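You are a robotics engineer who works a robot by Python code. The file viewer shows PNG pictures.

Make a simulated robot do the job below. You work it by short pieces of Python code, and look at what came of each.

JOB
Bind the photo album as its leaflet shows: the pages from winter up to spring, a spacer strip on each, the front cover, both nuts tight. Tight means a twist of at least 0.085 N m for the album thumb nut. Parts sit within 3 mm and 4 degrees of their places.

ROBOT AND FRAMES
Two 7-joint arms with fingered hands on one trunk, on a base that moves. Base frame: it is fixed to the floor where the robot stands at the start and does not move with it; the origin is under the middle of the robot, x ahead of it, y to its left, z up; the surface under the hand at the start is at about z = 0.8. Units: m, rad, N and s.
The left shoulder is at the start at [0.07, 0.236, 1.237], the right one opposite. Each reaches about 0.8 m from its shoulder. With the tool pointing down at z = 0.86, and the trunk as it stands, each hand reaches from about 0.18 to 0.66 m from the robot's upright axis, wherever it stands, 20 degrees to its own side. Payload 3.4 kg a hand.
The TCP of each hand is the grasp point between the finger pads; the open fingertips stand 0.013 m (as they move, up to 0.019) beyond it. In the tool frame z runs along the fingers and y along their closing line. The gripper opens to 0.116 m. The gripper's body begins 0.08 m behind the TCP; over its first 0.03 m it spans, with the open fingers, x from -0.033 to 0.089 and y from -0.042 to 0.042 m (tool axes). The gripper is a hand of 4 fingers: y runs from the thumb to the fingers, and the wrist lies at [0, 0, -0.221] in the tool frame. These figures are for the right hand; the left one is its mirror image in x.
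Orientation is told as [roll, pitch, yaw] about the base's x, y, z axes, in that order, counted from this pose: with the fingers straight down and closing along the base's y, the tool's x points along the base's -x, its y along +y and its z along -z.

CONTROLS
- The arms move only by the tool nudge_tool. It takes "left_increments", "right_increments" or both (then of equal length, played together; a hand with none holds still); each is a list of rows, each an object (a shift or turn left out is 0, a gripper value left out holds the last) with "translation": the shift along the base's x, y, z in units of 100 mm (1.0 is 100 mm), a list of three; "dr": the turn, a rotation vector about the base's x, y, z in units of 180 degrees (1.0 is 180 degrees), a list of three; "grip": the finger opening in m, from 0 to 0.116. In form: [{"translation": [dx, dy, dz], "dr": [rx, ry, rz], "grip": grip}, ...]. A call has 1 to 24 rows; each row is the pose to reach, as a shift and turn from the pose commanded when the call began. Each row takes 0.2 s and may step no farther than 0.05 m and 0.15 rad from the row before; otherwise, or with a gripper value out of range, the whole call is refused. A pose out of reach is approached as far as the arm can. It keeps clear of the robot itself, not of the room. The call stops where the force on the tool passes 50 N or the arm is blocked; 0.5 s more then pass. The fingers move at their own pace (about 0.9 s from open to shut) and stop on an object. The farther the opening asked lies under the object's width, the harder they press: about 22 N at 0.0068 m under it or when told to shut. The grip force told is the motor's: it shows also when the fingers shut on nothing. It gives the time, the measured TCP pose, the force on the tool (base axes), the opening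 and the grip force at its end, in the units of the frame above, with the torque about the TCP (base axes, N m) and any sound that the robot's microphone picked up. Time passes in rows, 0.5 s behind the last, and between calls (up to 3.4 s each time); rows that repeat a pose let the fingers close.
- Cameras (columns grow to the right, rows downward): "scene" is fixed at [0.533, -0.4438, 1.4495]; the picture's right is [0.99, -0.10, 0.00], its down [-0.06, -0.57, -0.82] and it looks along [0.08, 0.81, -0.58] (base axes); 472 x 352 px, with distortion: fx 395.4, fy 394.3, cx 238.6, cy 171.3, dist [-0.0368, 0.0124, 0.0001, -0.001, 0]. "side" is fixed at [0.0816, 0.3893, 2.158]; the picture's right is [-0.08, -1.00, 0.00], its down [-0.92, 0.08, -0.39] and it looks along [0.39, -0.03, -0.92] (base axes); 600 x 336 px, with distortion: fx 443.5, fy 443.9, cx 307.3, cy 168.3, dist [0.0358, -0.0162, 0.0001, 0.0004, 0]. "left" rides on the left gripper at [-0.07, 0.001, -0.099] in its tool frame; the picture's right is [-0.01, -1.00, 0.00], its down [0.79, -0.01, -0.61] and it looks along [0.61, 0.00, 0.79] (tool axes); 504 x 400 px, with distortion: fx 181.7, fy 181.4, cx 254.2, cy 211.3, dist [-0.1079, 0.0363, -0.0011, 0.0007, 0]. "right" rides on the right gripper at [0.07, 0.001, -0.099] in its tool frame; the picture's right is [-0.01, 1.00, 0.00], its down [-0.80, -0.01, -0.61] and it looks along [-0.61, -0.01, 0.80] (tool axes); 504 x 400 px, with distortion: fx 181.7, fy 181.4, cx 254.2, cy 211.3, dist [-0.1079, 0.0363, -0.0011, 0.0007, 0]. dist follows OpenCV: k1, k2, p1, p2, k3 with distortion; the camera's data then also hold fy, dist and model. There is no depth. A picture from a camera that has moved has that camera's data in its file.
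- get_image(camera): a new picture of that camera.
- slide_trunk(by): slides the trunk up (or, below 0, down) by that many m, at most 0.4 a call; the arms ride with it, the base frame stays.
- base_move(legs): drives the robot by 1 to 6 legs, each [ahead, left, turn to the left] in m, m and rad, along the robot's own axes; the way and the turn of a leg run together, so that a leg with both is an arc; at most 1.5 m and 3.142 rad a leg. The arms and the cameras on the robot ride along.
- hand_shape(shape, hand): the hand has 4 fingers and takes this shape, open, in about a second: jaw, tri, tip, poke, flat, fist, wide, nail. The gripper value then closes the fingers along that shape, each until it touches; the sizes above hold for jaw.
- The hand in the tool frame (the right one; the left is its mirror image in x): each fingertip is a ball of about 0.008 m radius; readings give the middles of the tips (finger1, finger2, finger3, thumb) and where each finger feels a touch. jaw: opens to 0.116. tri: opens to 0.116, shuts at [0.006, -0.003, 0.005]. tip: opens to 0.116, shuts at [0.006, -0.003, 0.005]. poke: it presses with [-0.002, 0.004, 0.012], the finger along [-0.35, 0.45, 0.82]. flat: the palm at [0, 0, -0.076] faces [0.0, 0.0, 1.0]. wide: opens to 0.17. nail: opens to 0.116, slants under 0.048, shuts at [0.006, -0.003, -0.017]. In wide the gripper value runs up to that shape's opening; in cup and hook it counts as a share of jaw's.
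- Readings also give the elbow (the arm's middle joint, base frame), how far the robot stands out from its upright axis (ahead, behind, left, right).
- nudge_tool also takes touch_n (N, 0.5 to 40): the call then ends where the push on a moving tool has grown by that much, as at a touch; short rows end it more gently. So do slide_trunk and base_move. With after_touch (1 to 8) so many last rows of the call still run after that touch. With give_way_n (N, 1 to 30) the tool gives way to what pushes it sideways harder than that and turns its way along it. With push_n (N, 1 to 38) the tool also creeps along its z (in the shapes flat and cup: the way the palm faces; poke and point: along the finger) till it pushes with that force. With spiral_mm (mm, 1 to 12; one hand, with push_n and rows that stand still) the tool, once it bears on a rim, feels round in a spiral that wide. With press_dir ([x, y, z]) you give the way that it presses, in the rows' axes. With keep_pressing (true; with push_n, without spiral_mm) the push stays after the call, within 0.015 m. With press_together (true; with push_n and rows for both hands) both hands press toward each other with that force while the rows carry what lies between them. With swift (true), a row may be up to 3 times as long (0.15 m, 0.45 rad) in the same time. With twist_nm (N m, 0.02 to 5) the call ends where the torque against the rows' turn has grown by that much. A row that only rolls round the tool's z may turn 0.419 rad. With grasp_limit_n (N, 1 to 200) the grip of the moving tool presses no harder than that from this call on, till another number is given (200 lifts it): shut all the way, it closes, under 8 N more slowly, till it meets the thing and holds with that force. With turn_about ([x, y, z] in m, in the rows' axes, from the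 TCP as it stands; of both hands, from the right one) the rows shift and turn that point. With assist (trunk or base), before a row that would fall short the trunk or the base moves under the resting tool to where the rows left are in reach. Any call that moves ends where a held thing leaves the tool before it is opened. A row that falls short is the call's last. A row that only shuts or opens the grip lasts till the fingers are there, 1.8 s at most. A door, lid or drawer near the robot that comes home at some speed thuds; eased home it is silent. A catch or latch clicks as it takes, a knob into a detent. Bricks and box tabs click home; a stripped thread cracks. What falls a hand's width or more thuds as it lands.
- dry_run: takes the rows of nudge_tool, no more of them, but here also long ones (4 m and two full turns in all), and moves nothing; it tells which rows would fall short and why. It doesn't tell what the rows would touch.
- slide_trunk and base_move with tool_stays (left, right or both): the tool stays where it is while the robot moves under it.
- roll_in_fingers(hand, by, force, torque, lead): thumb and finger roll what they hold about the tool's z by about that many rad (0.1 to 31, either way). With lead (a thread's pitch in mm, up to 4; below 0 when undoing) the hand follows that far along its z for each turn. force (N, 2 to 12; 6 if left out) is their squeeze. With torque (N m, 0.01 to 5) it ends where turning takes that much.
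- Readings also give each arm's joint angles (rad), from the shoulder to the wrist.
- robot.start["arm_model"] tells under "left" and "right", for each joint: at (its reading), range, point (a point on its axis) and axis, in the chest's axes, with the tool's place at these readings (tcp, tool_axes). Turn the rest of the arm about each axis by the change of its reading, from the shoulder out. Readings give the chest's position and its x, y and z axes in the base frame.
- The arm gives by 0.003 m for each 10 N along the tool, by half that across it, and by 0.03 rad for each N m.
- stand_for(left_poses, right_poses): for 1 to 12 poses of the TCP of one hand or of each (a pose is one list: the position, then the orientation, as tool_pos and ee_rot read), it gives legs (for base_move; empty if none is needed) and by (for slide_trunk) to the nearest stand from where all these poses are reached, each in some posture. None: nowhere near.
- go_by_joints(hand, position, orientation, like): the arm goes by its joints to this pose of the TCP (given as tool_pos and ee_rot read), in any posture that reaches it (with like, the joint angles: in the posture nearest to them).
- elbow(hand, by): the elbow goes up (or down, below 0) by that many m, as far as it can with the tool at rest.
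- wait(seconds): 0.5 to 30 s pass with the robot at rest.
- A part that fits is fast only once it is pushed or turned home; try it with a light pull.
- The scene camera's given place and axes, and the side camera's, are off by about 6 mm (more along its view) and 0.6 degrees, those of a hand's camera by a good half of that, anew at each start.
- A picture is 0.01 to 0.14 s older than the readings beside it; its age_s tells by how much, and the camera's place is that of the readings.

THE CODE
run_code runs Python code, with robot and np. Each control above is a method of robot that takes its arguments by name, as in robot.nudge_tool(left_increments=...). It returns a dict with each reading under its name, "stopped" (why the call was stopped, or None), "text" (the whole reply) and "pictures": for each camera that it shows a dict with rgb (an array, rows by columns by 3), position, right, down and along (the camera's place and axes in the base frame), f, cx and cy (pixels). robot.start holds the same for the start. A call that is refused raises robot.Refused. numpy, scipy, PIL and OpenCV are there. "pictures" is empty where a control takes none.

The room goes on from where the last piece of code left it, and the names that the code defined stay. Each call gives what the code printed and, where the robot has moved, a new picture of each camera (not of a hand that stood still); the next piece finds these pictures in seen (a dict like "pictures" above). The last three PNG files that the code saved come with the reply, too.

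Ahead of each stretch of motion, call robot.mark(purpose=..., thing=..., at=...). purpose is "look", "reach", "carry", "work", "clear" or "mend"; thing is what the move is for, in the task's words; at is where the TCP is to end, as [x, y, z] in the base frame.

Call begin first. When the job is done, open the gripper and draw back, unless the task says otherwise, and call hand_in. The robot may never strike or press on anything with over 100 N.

Request:
begin()

```text
The code runs in /workdir/runs/start0.
time: 0.0
left_tool_pos: [0.3964, 0.4412, 1.1344]
left_ee_rot: [-0.001, 0.0, -0.001]
left_ft_force: [-0.3, -0.4, -0.1]
left_wrist_torque: [-0.02, 0.02, 0.01]
left_width: 0.1159
left_gripper_force: 0.0
left_shape: jaw
left_fingertips: [[-0.0187, 0.0668, 0.0051], [0.0194, 0.0661, 0.005], [0.0189, -0.0662, 0.0047], [-0.0187, -0.066, 0.0053]]
left_joint angles: [0.951, 1.436, -0.522, 1.822, -1.543, 2.009, -1.222]
left_elbow: [0.1279, 0.5053, 1.2299]
right_tool_pos: [0.4638, 0.0938, 1.046]
right_ee_rot: [-0.001, 0.0, 0.001]
right_ft_force: [0.7, -1.2, 0.2]
right_wrist_torque: [-0.03, -0.01, 0.0]
right_width: 0.1159
right_gripper_force: 0.0
right_shape: jaw
right_fingertips: [[0.0192, 0.0659, 0.0045], [-0.0189, 0.0654, 0.0053], [-0.0186, -0.0658, 0.0047], [0.02, -0.0664, 0.0049]]
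right_joint angles: [1.213, -0.206, -0.979, 1.183, 0.939, -1.991, -0.429]
right_elbow: [0.3224, -0.1592, 1.1587]
trunk travel left (down, up): [-0.744, 0.196]
robot x, y, heading: [0.004, -0.0013, -0.003]
stands out: [0.511, 0.263, 0.57, 0.296]
chest position: [0.0022, 0.0028, 1.2366]
chest axes: [[1.0, 0.0, -0.0025], [0.0, 1.0, -0.0021], [0.0025, 0.0021, 1.0]]
at 0 s; pictures: scene, right, left, side
```

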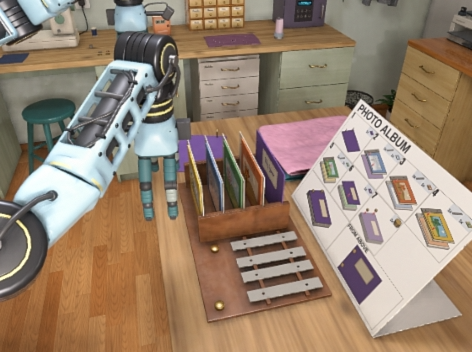

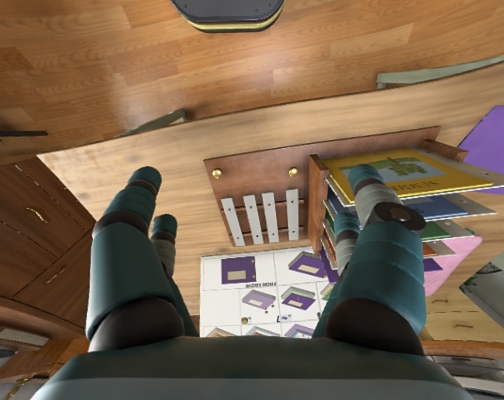

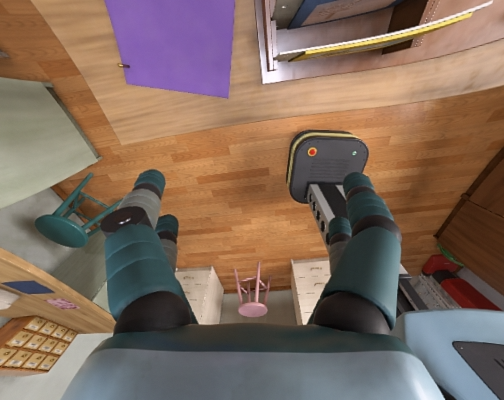

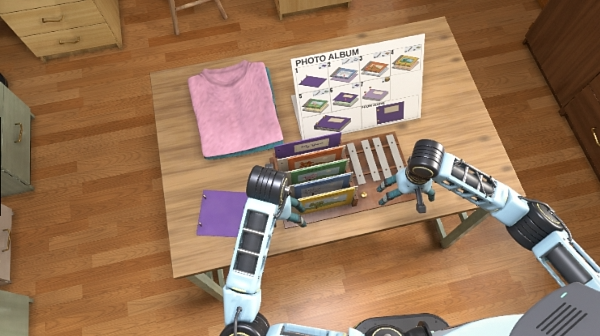

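```python
from PIL import Image
import cv2, os
print(os.getcwd())
st=robot.start
print(st.keys())
P=st['pictures']
for k,v in P.items():
    print(k,{a:(b if a!='rgb' else b.shape) for a,b in v.items()})
def up(img,name,box=None,s=3):
    im=Image.fromarray(img)
    if box: im=im.crop(box)
    im=im.resize((int(im.width*s),int(im.height*s)),Image.LANCZOS)
    im.save(name)
up(P['scene']['rgb'],'a.png',(150,80,472,352),4)
up(P['side']['rgb'],'b.png',(170,30,450,260),5)
up(P['right']['rgb'],'c.png',(180,100,504,350),4)
print(st['arm_model'])
```

```text
/workdir/runs/start0
dict_keys(['stopped', 'text', 'time', 'left_tool_pos', 'left_ee_rot', 'left_ft_force', 'left_wrist_torque', 'left_width', 'left_gripper_force', 'left_shape', 'left_fingertips', 'left_joint angles', 'left_elbow', 'right_tool_pos', 'right_ee_rot', 'right_ft_force', 'right_wrist_torque', 'right_width', 'right_gripper_force', 'right_shape', 'right_fingertips', 'right_joint angles', 'right_elbow', 'trunk travel left (down, up)', 'robot x, y, heading', 'stands out', 'chest position', 'chest axes', 'pictures', 'arm_model'])
scene {'position': array([ 0.533 , -0.4438,  1.4495]), 'right': array([ 0.9946, -0.1033,  0.    ]), 'down': array([-0.0594, -0.5721, -0.818 ]), 'along': array([ 0.0845,  0.8136, -0.5752]), 'f': 395.4, 'cx': 238.6, 'cy': 171.3, 'fy': 394.3, 'dist': array([-0.0368,  0.0124,  0.0001, -0.001 ,  0.    ]), 'model': 'radial', 'age_s': 0.099, 'rgb': (352, 472, 3)}
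right {'position': array([0.394 , 0.0976, 1.1444]), 'right': array([ 0.0092,  1.    , -0.0019]), 'down': array([ 0.795 , -0.0061,  0.6066]), 'along': array([ 0.6065, -0.007 , -0.7951]), 'f': 181.7, 'cx': 254.2, 'cy': 211.3, 'fy': 181.4, 'dist': array([-0.1079,  0.0363, -0.0011,  0.0007,  0.    ]), 'model': 'radial', 'age_s': 0.018, 'rgb': (400, 504, 3)}
left {'position': array([0.4664, 0.4406, 1.2334]), 'right': array([ 9.8e-03, -1.0e+00, -3.0e-04]), 'down': array([-0.7952, -0.008 ,  0.6063]), 'along': array([-0.6063, -0.0057, -0.7952]), 'f': 181.7, 'cx': 254.2, 'cy': 211.3, 'fy': 181.4, 'dist': array([-0.1079,  0.0363, -0.0011,  0.0007,  0.    ]), 'model': 'radial', 'age_s': 0.038, 'rgb': (400, 504, 3)}
side {'position': array([0.0816, 0.3893, 2.158 ]), 'right': array([-0.0834, -0.9965,  0.    ]), 'down': array([-0.9163,  0.0767, -0.3932]), 'along': array([ 0.3918, -0.0328, -0.9195]), 'f': 443.5, 'cx': 307.3, 'cy': 168.3, 'fy': 443.9, 'dist': array([ 0.0358, -0.0162,  0.0001,  0.0004,  0.    ]), 'model': 'radial', 'age_s': 0.096, 'rgb': (336, 600, 3)}
{'left': {'at': [0.95068, 1.43606, -0.52133, 1.82195, -1.54252, 2.00887, -1.22208], 'range': [[-1.15192, 2.96706], [-0.40143, 2.56563], [-2.56563, 2.56563], [0.03491, 2.51327], [-2.86234, 2.86234], [-2.00713, 2.00713], [-3.00197, 3.00197]], 'point': [[0.0669, 0.1666, 0.0006], [0.0669, 0.2335, 0.0007], [0.0758, 0.3149, -0.0055], [0.1227, 0.5027, -0.0079], [0.2147, 0.4994, 0.0344], [0.3899, 0.4351, 0.1225], [0.3901, 0.4353, 0.0675]], 'axis': [[0.0, -1.0, -0.0021], [0.5791, -0.0017, 0.8153], [-0.1095, -0.9911, 0.0757], [0.4121, -0.1146, -0.9039], [-0.849, 0.3119, -0.4266], [0.3423, 0.9396, 0.0058], [-0.0045, -0.0045, 1.0]], 'slides': [False, False, False, False, False, False, False], 'tcp': [0.3909, 0.4361, -0.099], 'tool_axes':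 [[-1.0, 0.0007, -0.0045], [0.0006, 1.0, 0.0045], [0.0045, 0.0045, -1.0]]}, 'right': {'at': [1.21283, -0.20682, -0.97843, 1.18368, 0.93916, -1.9916, -0.42953], 'range': [[-1.15192, 2.96706], [-0.40143, 2.56563], [-2.56563, 2.56563], [0.03491, 2.51327], [-2.86234, 2.86234], [-2.00713, 2.00713], [-3.00197, 3.00197]], 'point': [[0.0669, -0.1717, -0.0001], [0.0669, -0.2386, -0.0002], [0.1421, -0.2217, -0.0281], [0.3188, -0.159, -0.0765], [0.3795, -0.0819, -0.0518], [0.4576, 0.0891, 0.0334], [0.4579, 0.0893, -0.0216]], 'axis': [[0.0, -1.0, -0.0021], [-0.3479, 0.0019, -0.9375], [0.9175, 0.206, -0.3401], [0.3961, -0.5479, 0.7368], [0.3784, 0.8286, 0.4127], [0.9091, -0.4166, 0.0028], [0.0044, 0.003, -1.0]], 'slides': [False, False, False, False, False, False, False], 'tcp': [0.4586, 0.0898, -0.188], 'tool_axes': [[-1.0, 0.0001, -0.0044], [0.0001, 1.0, 0.003], [0.0044, 0.003, -1.0]]}}
at 0 s; pictures: a.png, b.png, c.png
```

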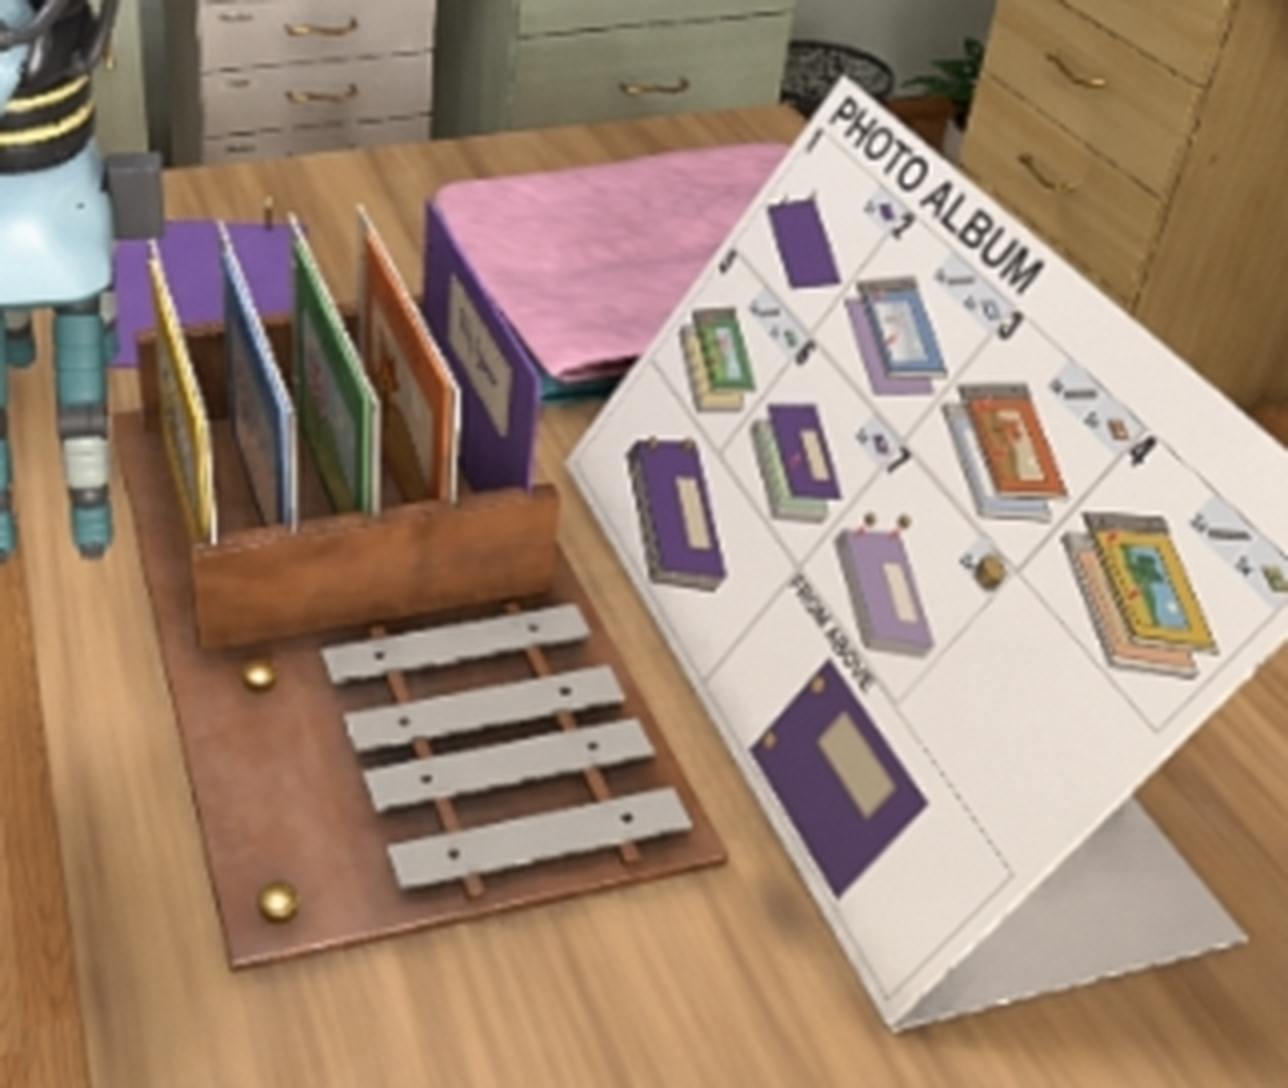

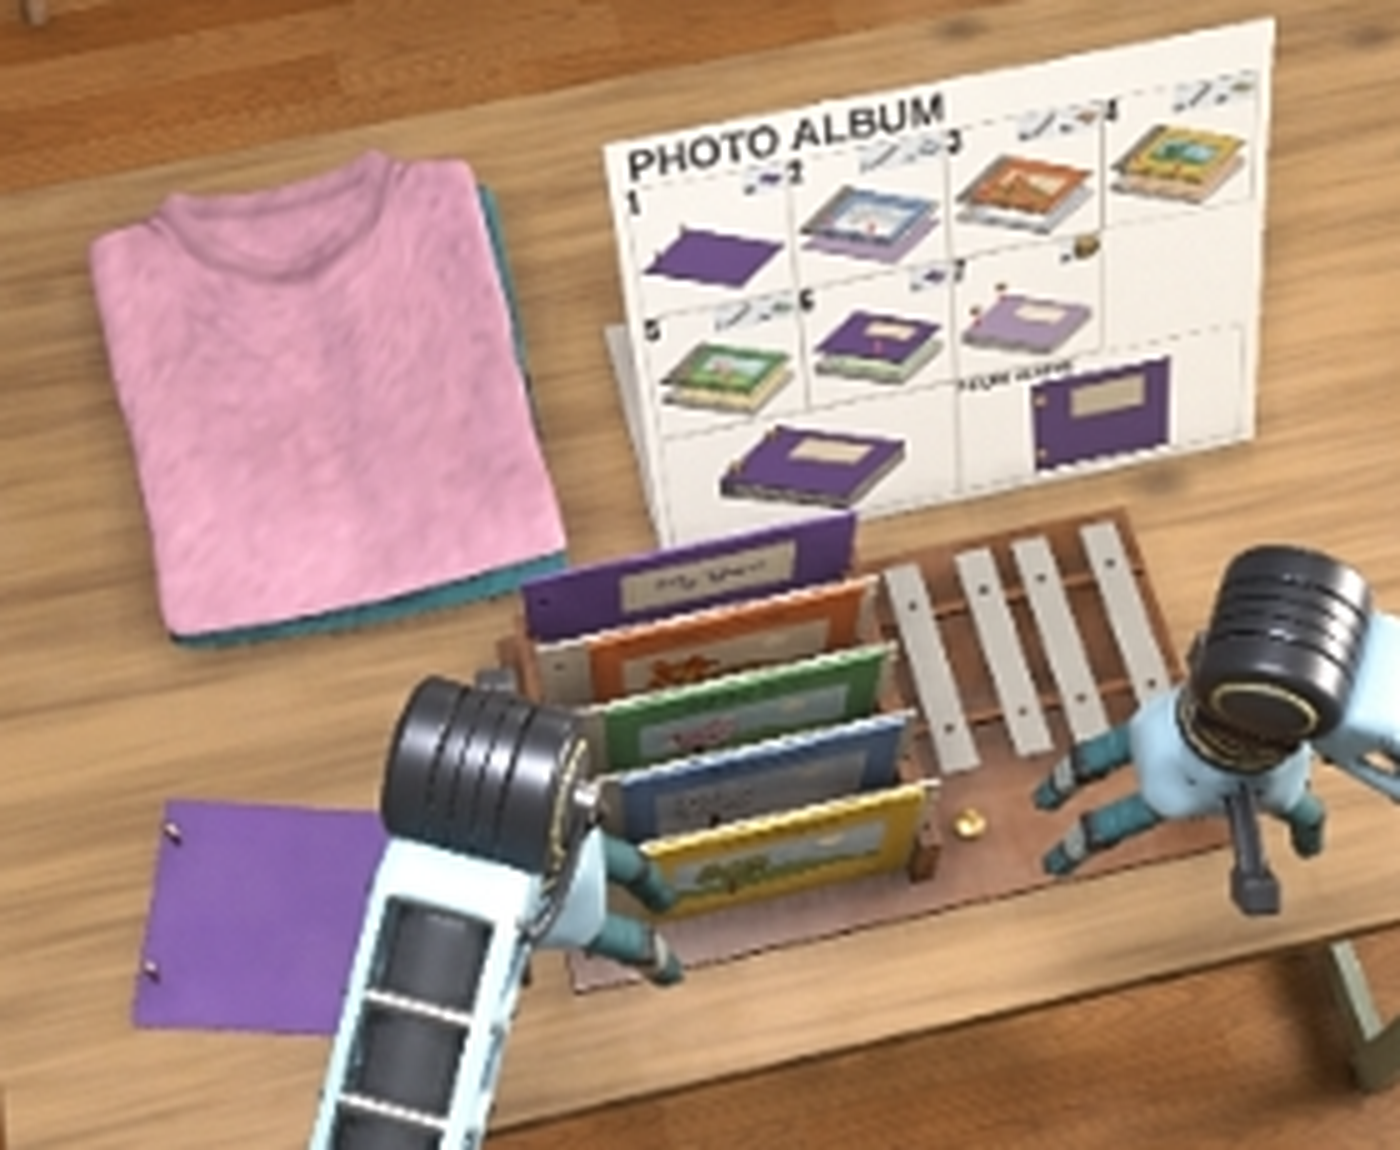

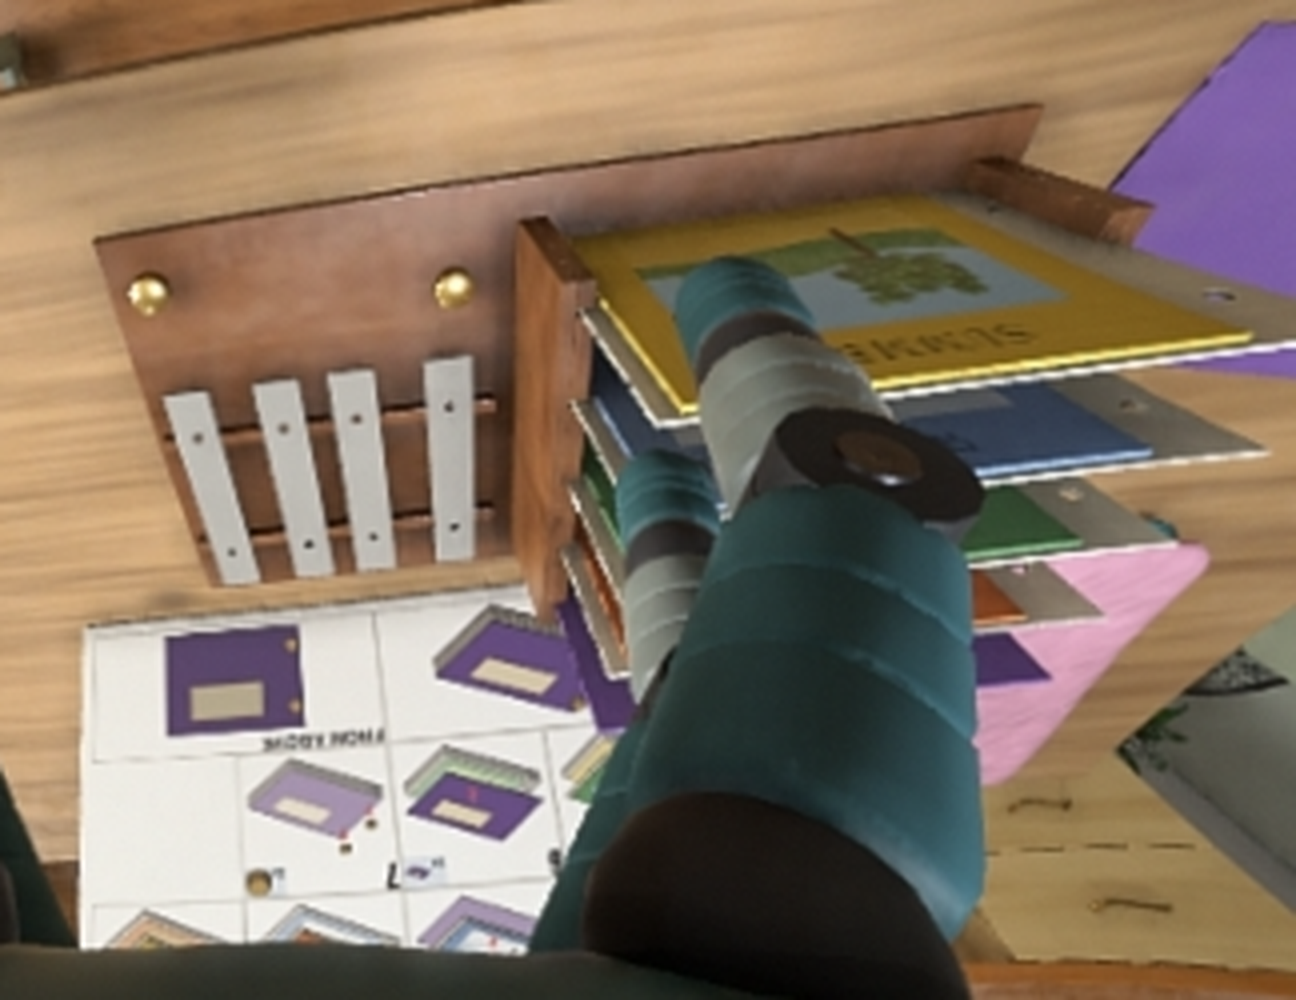

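```python
def K(c): return np.array([[c['f'],0,c['cx']],[0,c['fy'],c['cy']],[0,0,1.]])
def Rm(c): 
    R=np.array([c['right'],c['down'],c['along']],float)
    u,s,vt=np.linalg.svd(R); return u@vt
def ray(c,u,v):
    p=cv2.undistortPointsIter(np.array([[[u,v]]],float),K(c),np.array(c['dist'],float),None,None,(cv2.TERM_CRITERIA_COUNT|cv2.TERM_CRITERIA_EPS,100,1e-9))[0,0]
    d=Rm(c).T@np.array([p[0],p[1],1.]); return np.array(c['position'],float),d/np.linalg.norm(d)
def onz(c,u,v,z):
    o,d=ray(c,u,v); return o+d*(z-o[2])/d[2]
def proj(c,X):
    X=np.atleast_2d(np.array(X,float))
    Y=(X-c['position'])@Rm(c).T
    p,_=cv2.projectPoints(Y,np.zeros(3),np.zeros(3),K(c),np.array(c['dist'],float))
    return p[:,0]
def tri(*obs):
    A=np.zeros((3,3));b=np.zeros(3);rs=[]
    for c,u,v in obs:
        o,d=ray(c,u,v);M=np.eye(3)-np.outer(d,d);A+=M;b+=M@o;rs.append((o,M))
    X=np.linalg.solve(A,b)
    return X.round(4),[round(float(np.linalg.norm(M@(X-o))),4) for o,M in rs]
from PIL import ImageDraw
def zoom(img,name,box,s,pts=None,step=10):
    im=Image.fromarray(img).crop(box)
    im=im.resize((int(im.width*s),int(im.height*s)),Image.BICUBIC)
    d=ImageDraw.Draw(im)
    for u in range((box[0]//step+1)*step,box[2],step):
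        x=(u+.5-box[0])*s; d.line([x,0,x,8],fill=(255,255,0)); d.text((x+2,8),str(u),fill=(255,255,0))
    for v in range((box[1]//step+1)*step,box[3],step):
        y=(v+.5-box[1])*s; d.line([0,y,8,y],fill=(255,255,0)); d.text((10,y-5),str(v),fill=(255,255,0))
    if pts is not None:
        for u,v in pts:
            x=(u+.5-box[0])*s;y=(v+.5-box[1])*s
            d.ellipse([x-3,y-3,x+3,y+3],outline=(255,0,0))
    im.save(name)
def zc(box,s,x,y): return (box[0]+x/s-.5, box[1]+y/s-.5)
zoom(P['left']['rgb'],'a.png',(90,0,250,110),8)
zoom(P['left']['rgb'],'b.png',(245,0,504,110),5)
zoom(P['scene']['rgb'],'c.png',(170,115,300,250),9)
```

```text
at 0 s; pictures: a.png, b.png, c.png
```

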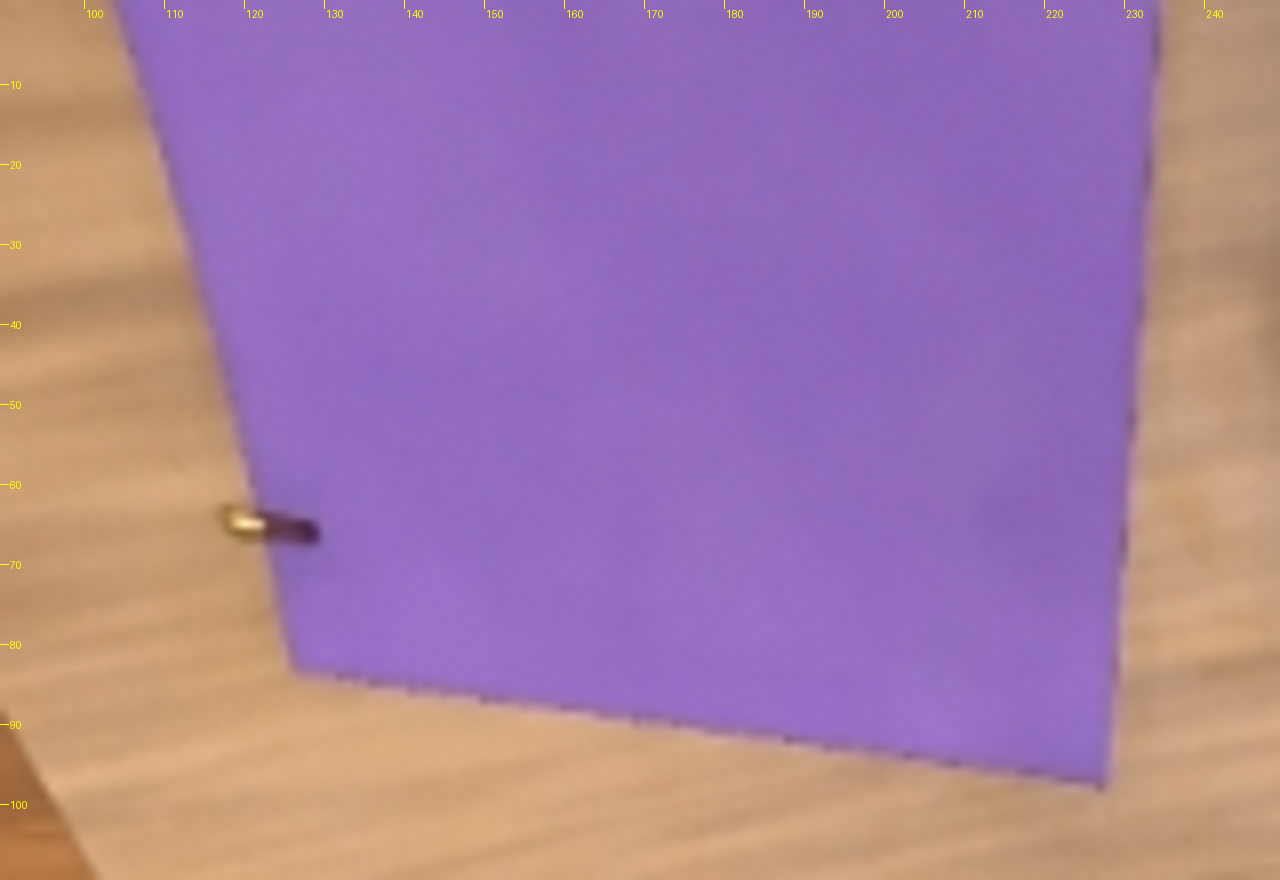

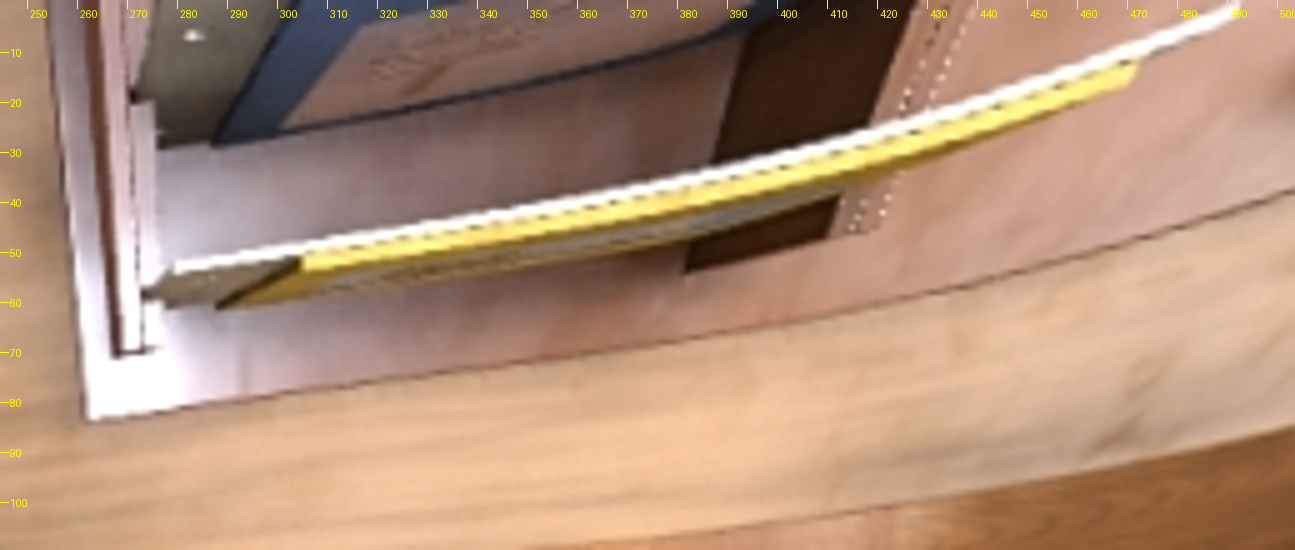

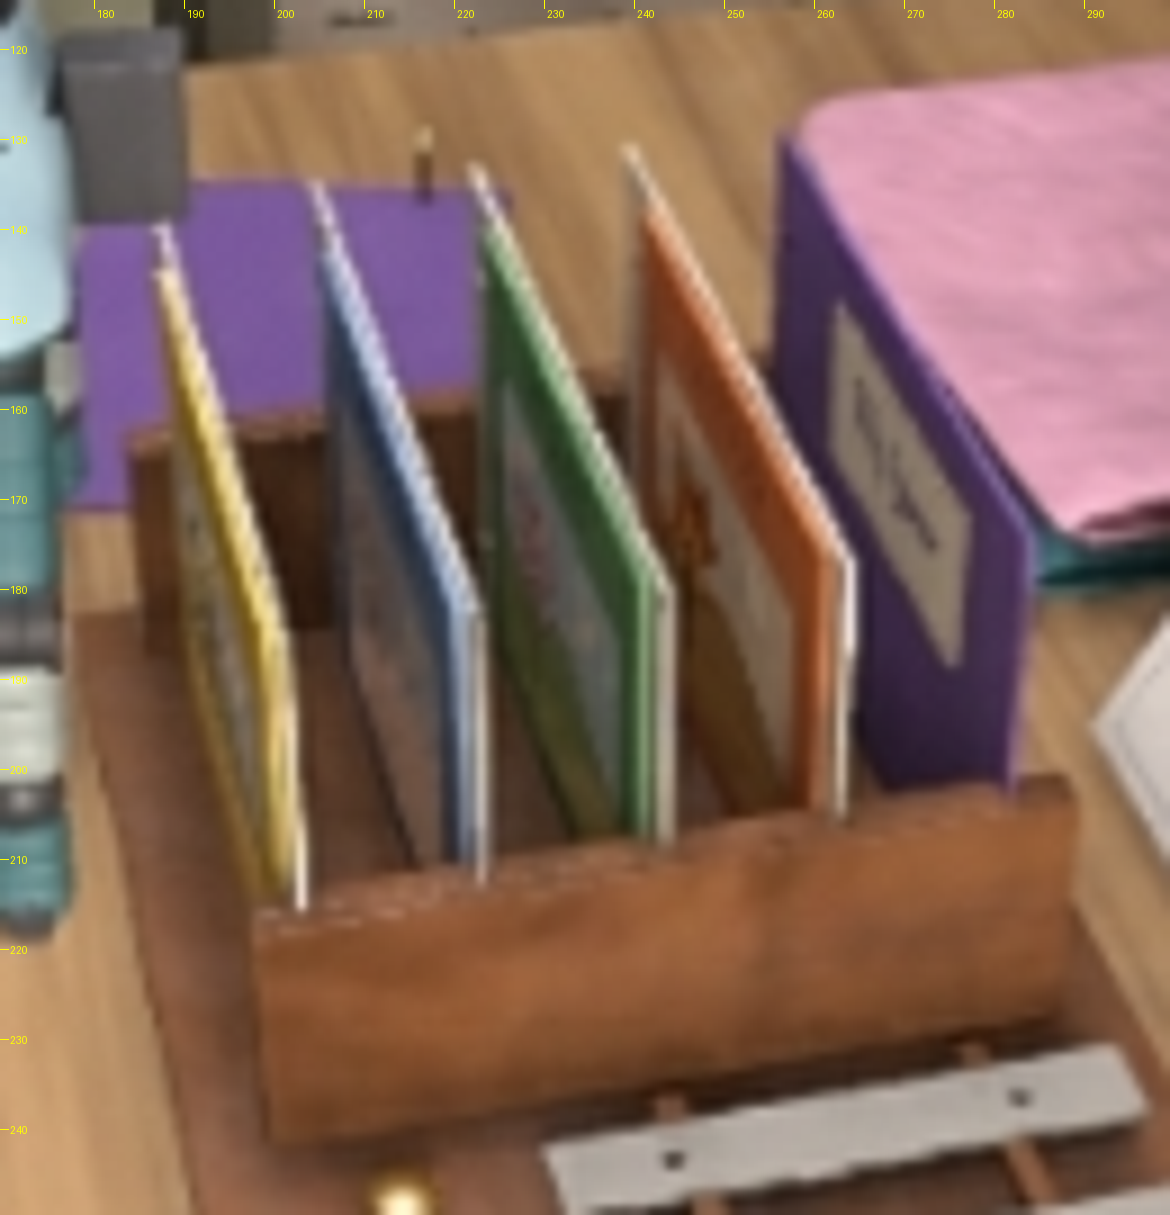

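```python
zoom(P['side']['rgb'],'a.png',(185,175,275,250),13)
zoom(P['side']['rgb'],'b.png',(265,120,420,240),8)
zoom(P['scene']['rgb'],'c.png',(190,220,340,330),8)
```

```text
at 0 s; pictures: a.png, b.png, c.png
```

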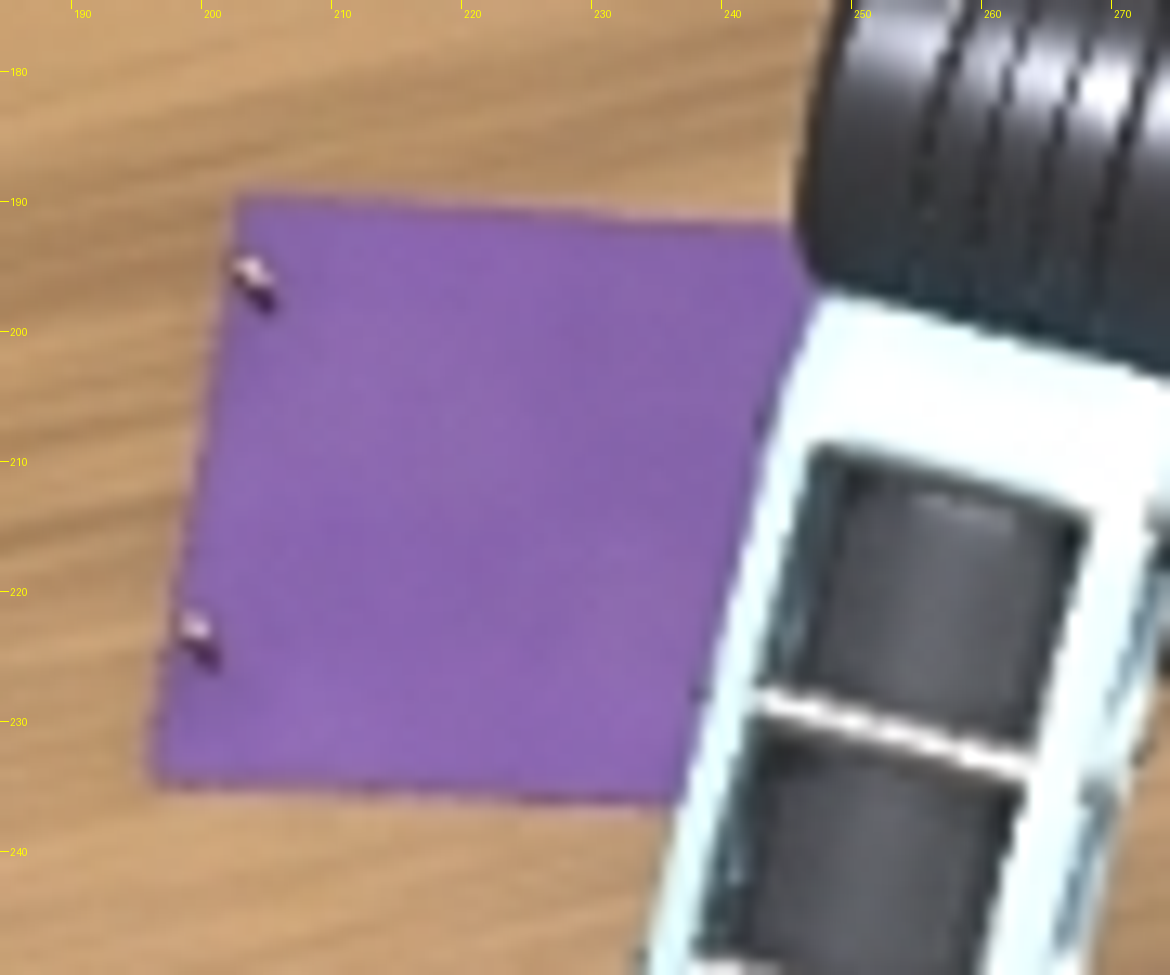

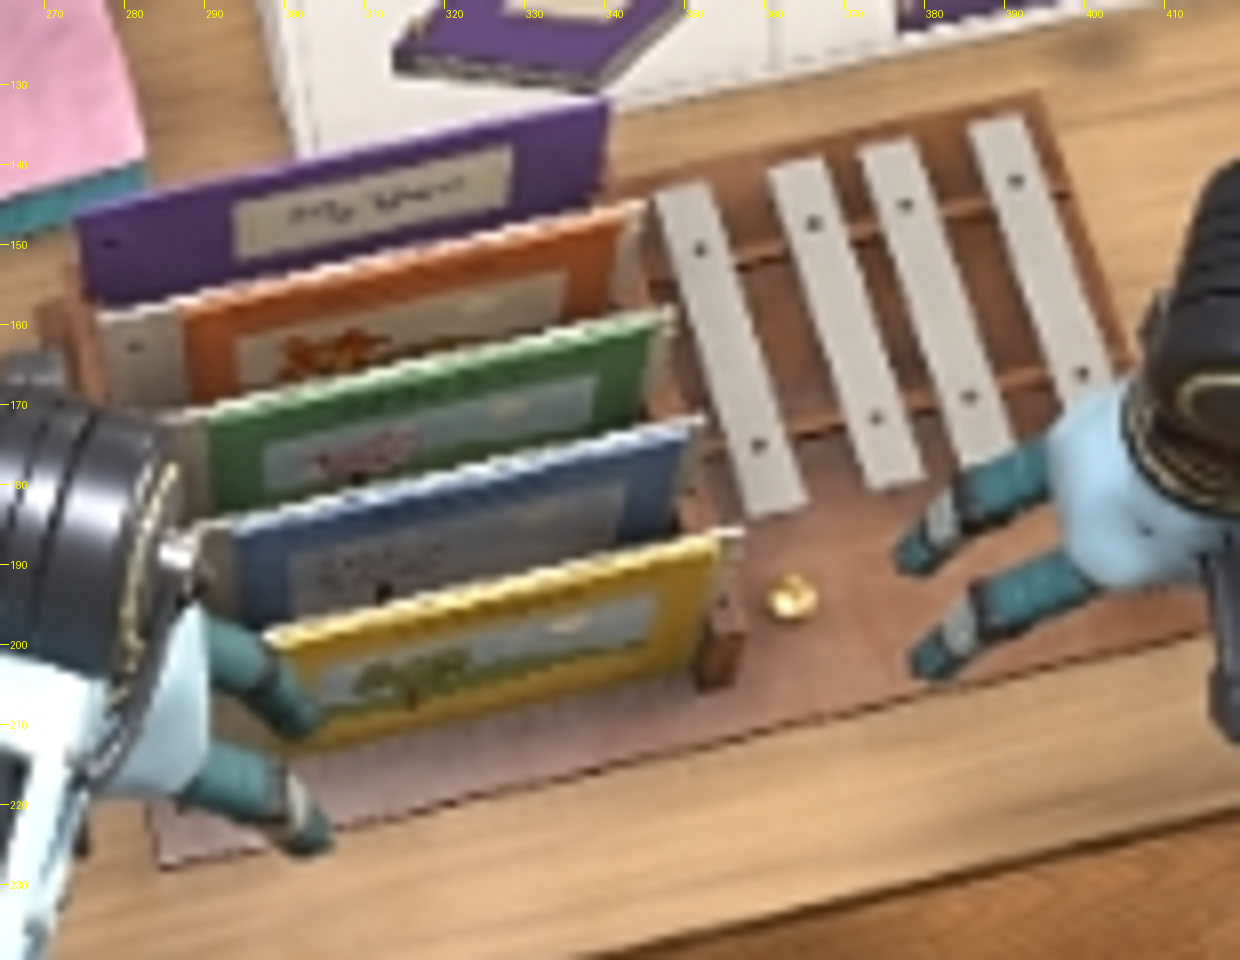

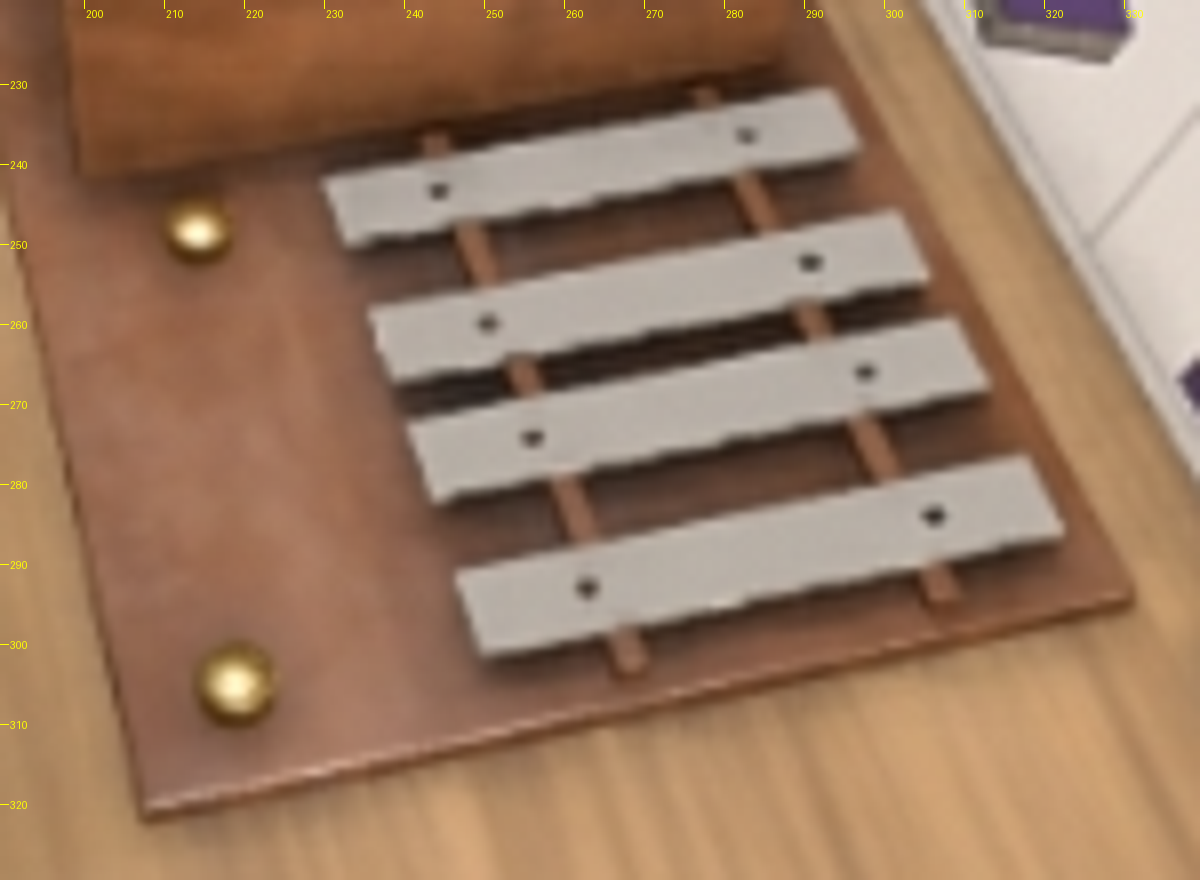

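```python
zoom(P['right']['rgb'],'a.png',(195,145,335,260),9)
zoom(P['right']['rgb'],'b.png',(320,110,504,290),6)
zoom(P['scene']['rgb'],'c.png',(300,100,472,310),6)
```

```text
at 0 s; pictures: a.png, b.png, c.png
```

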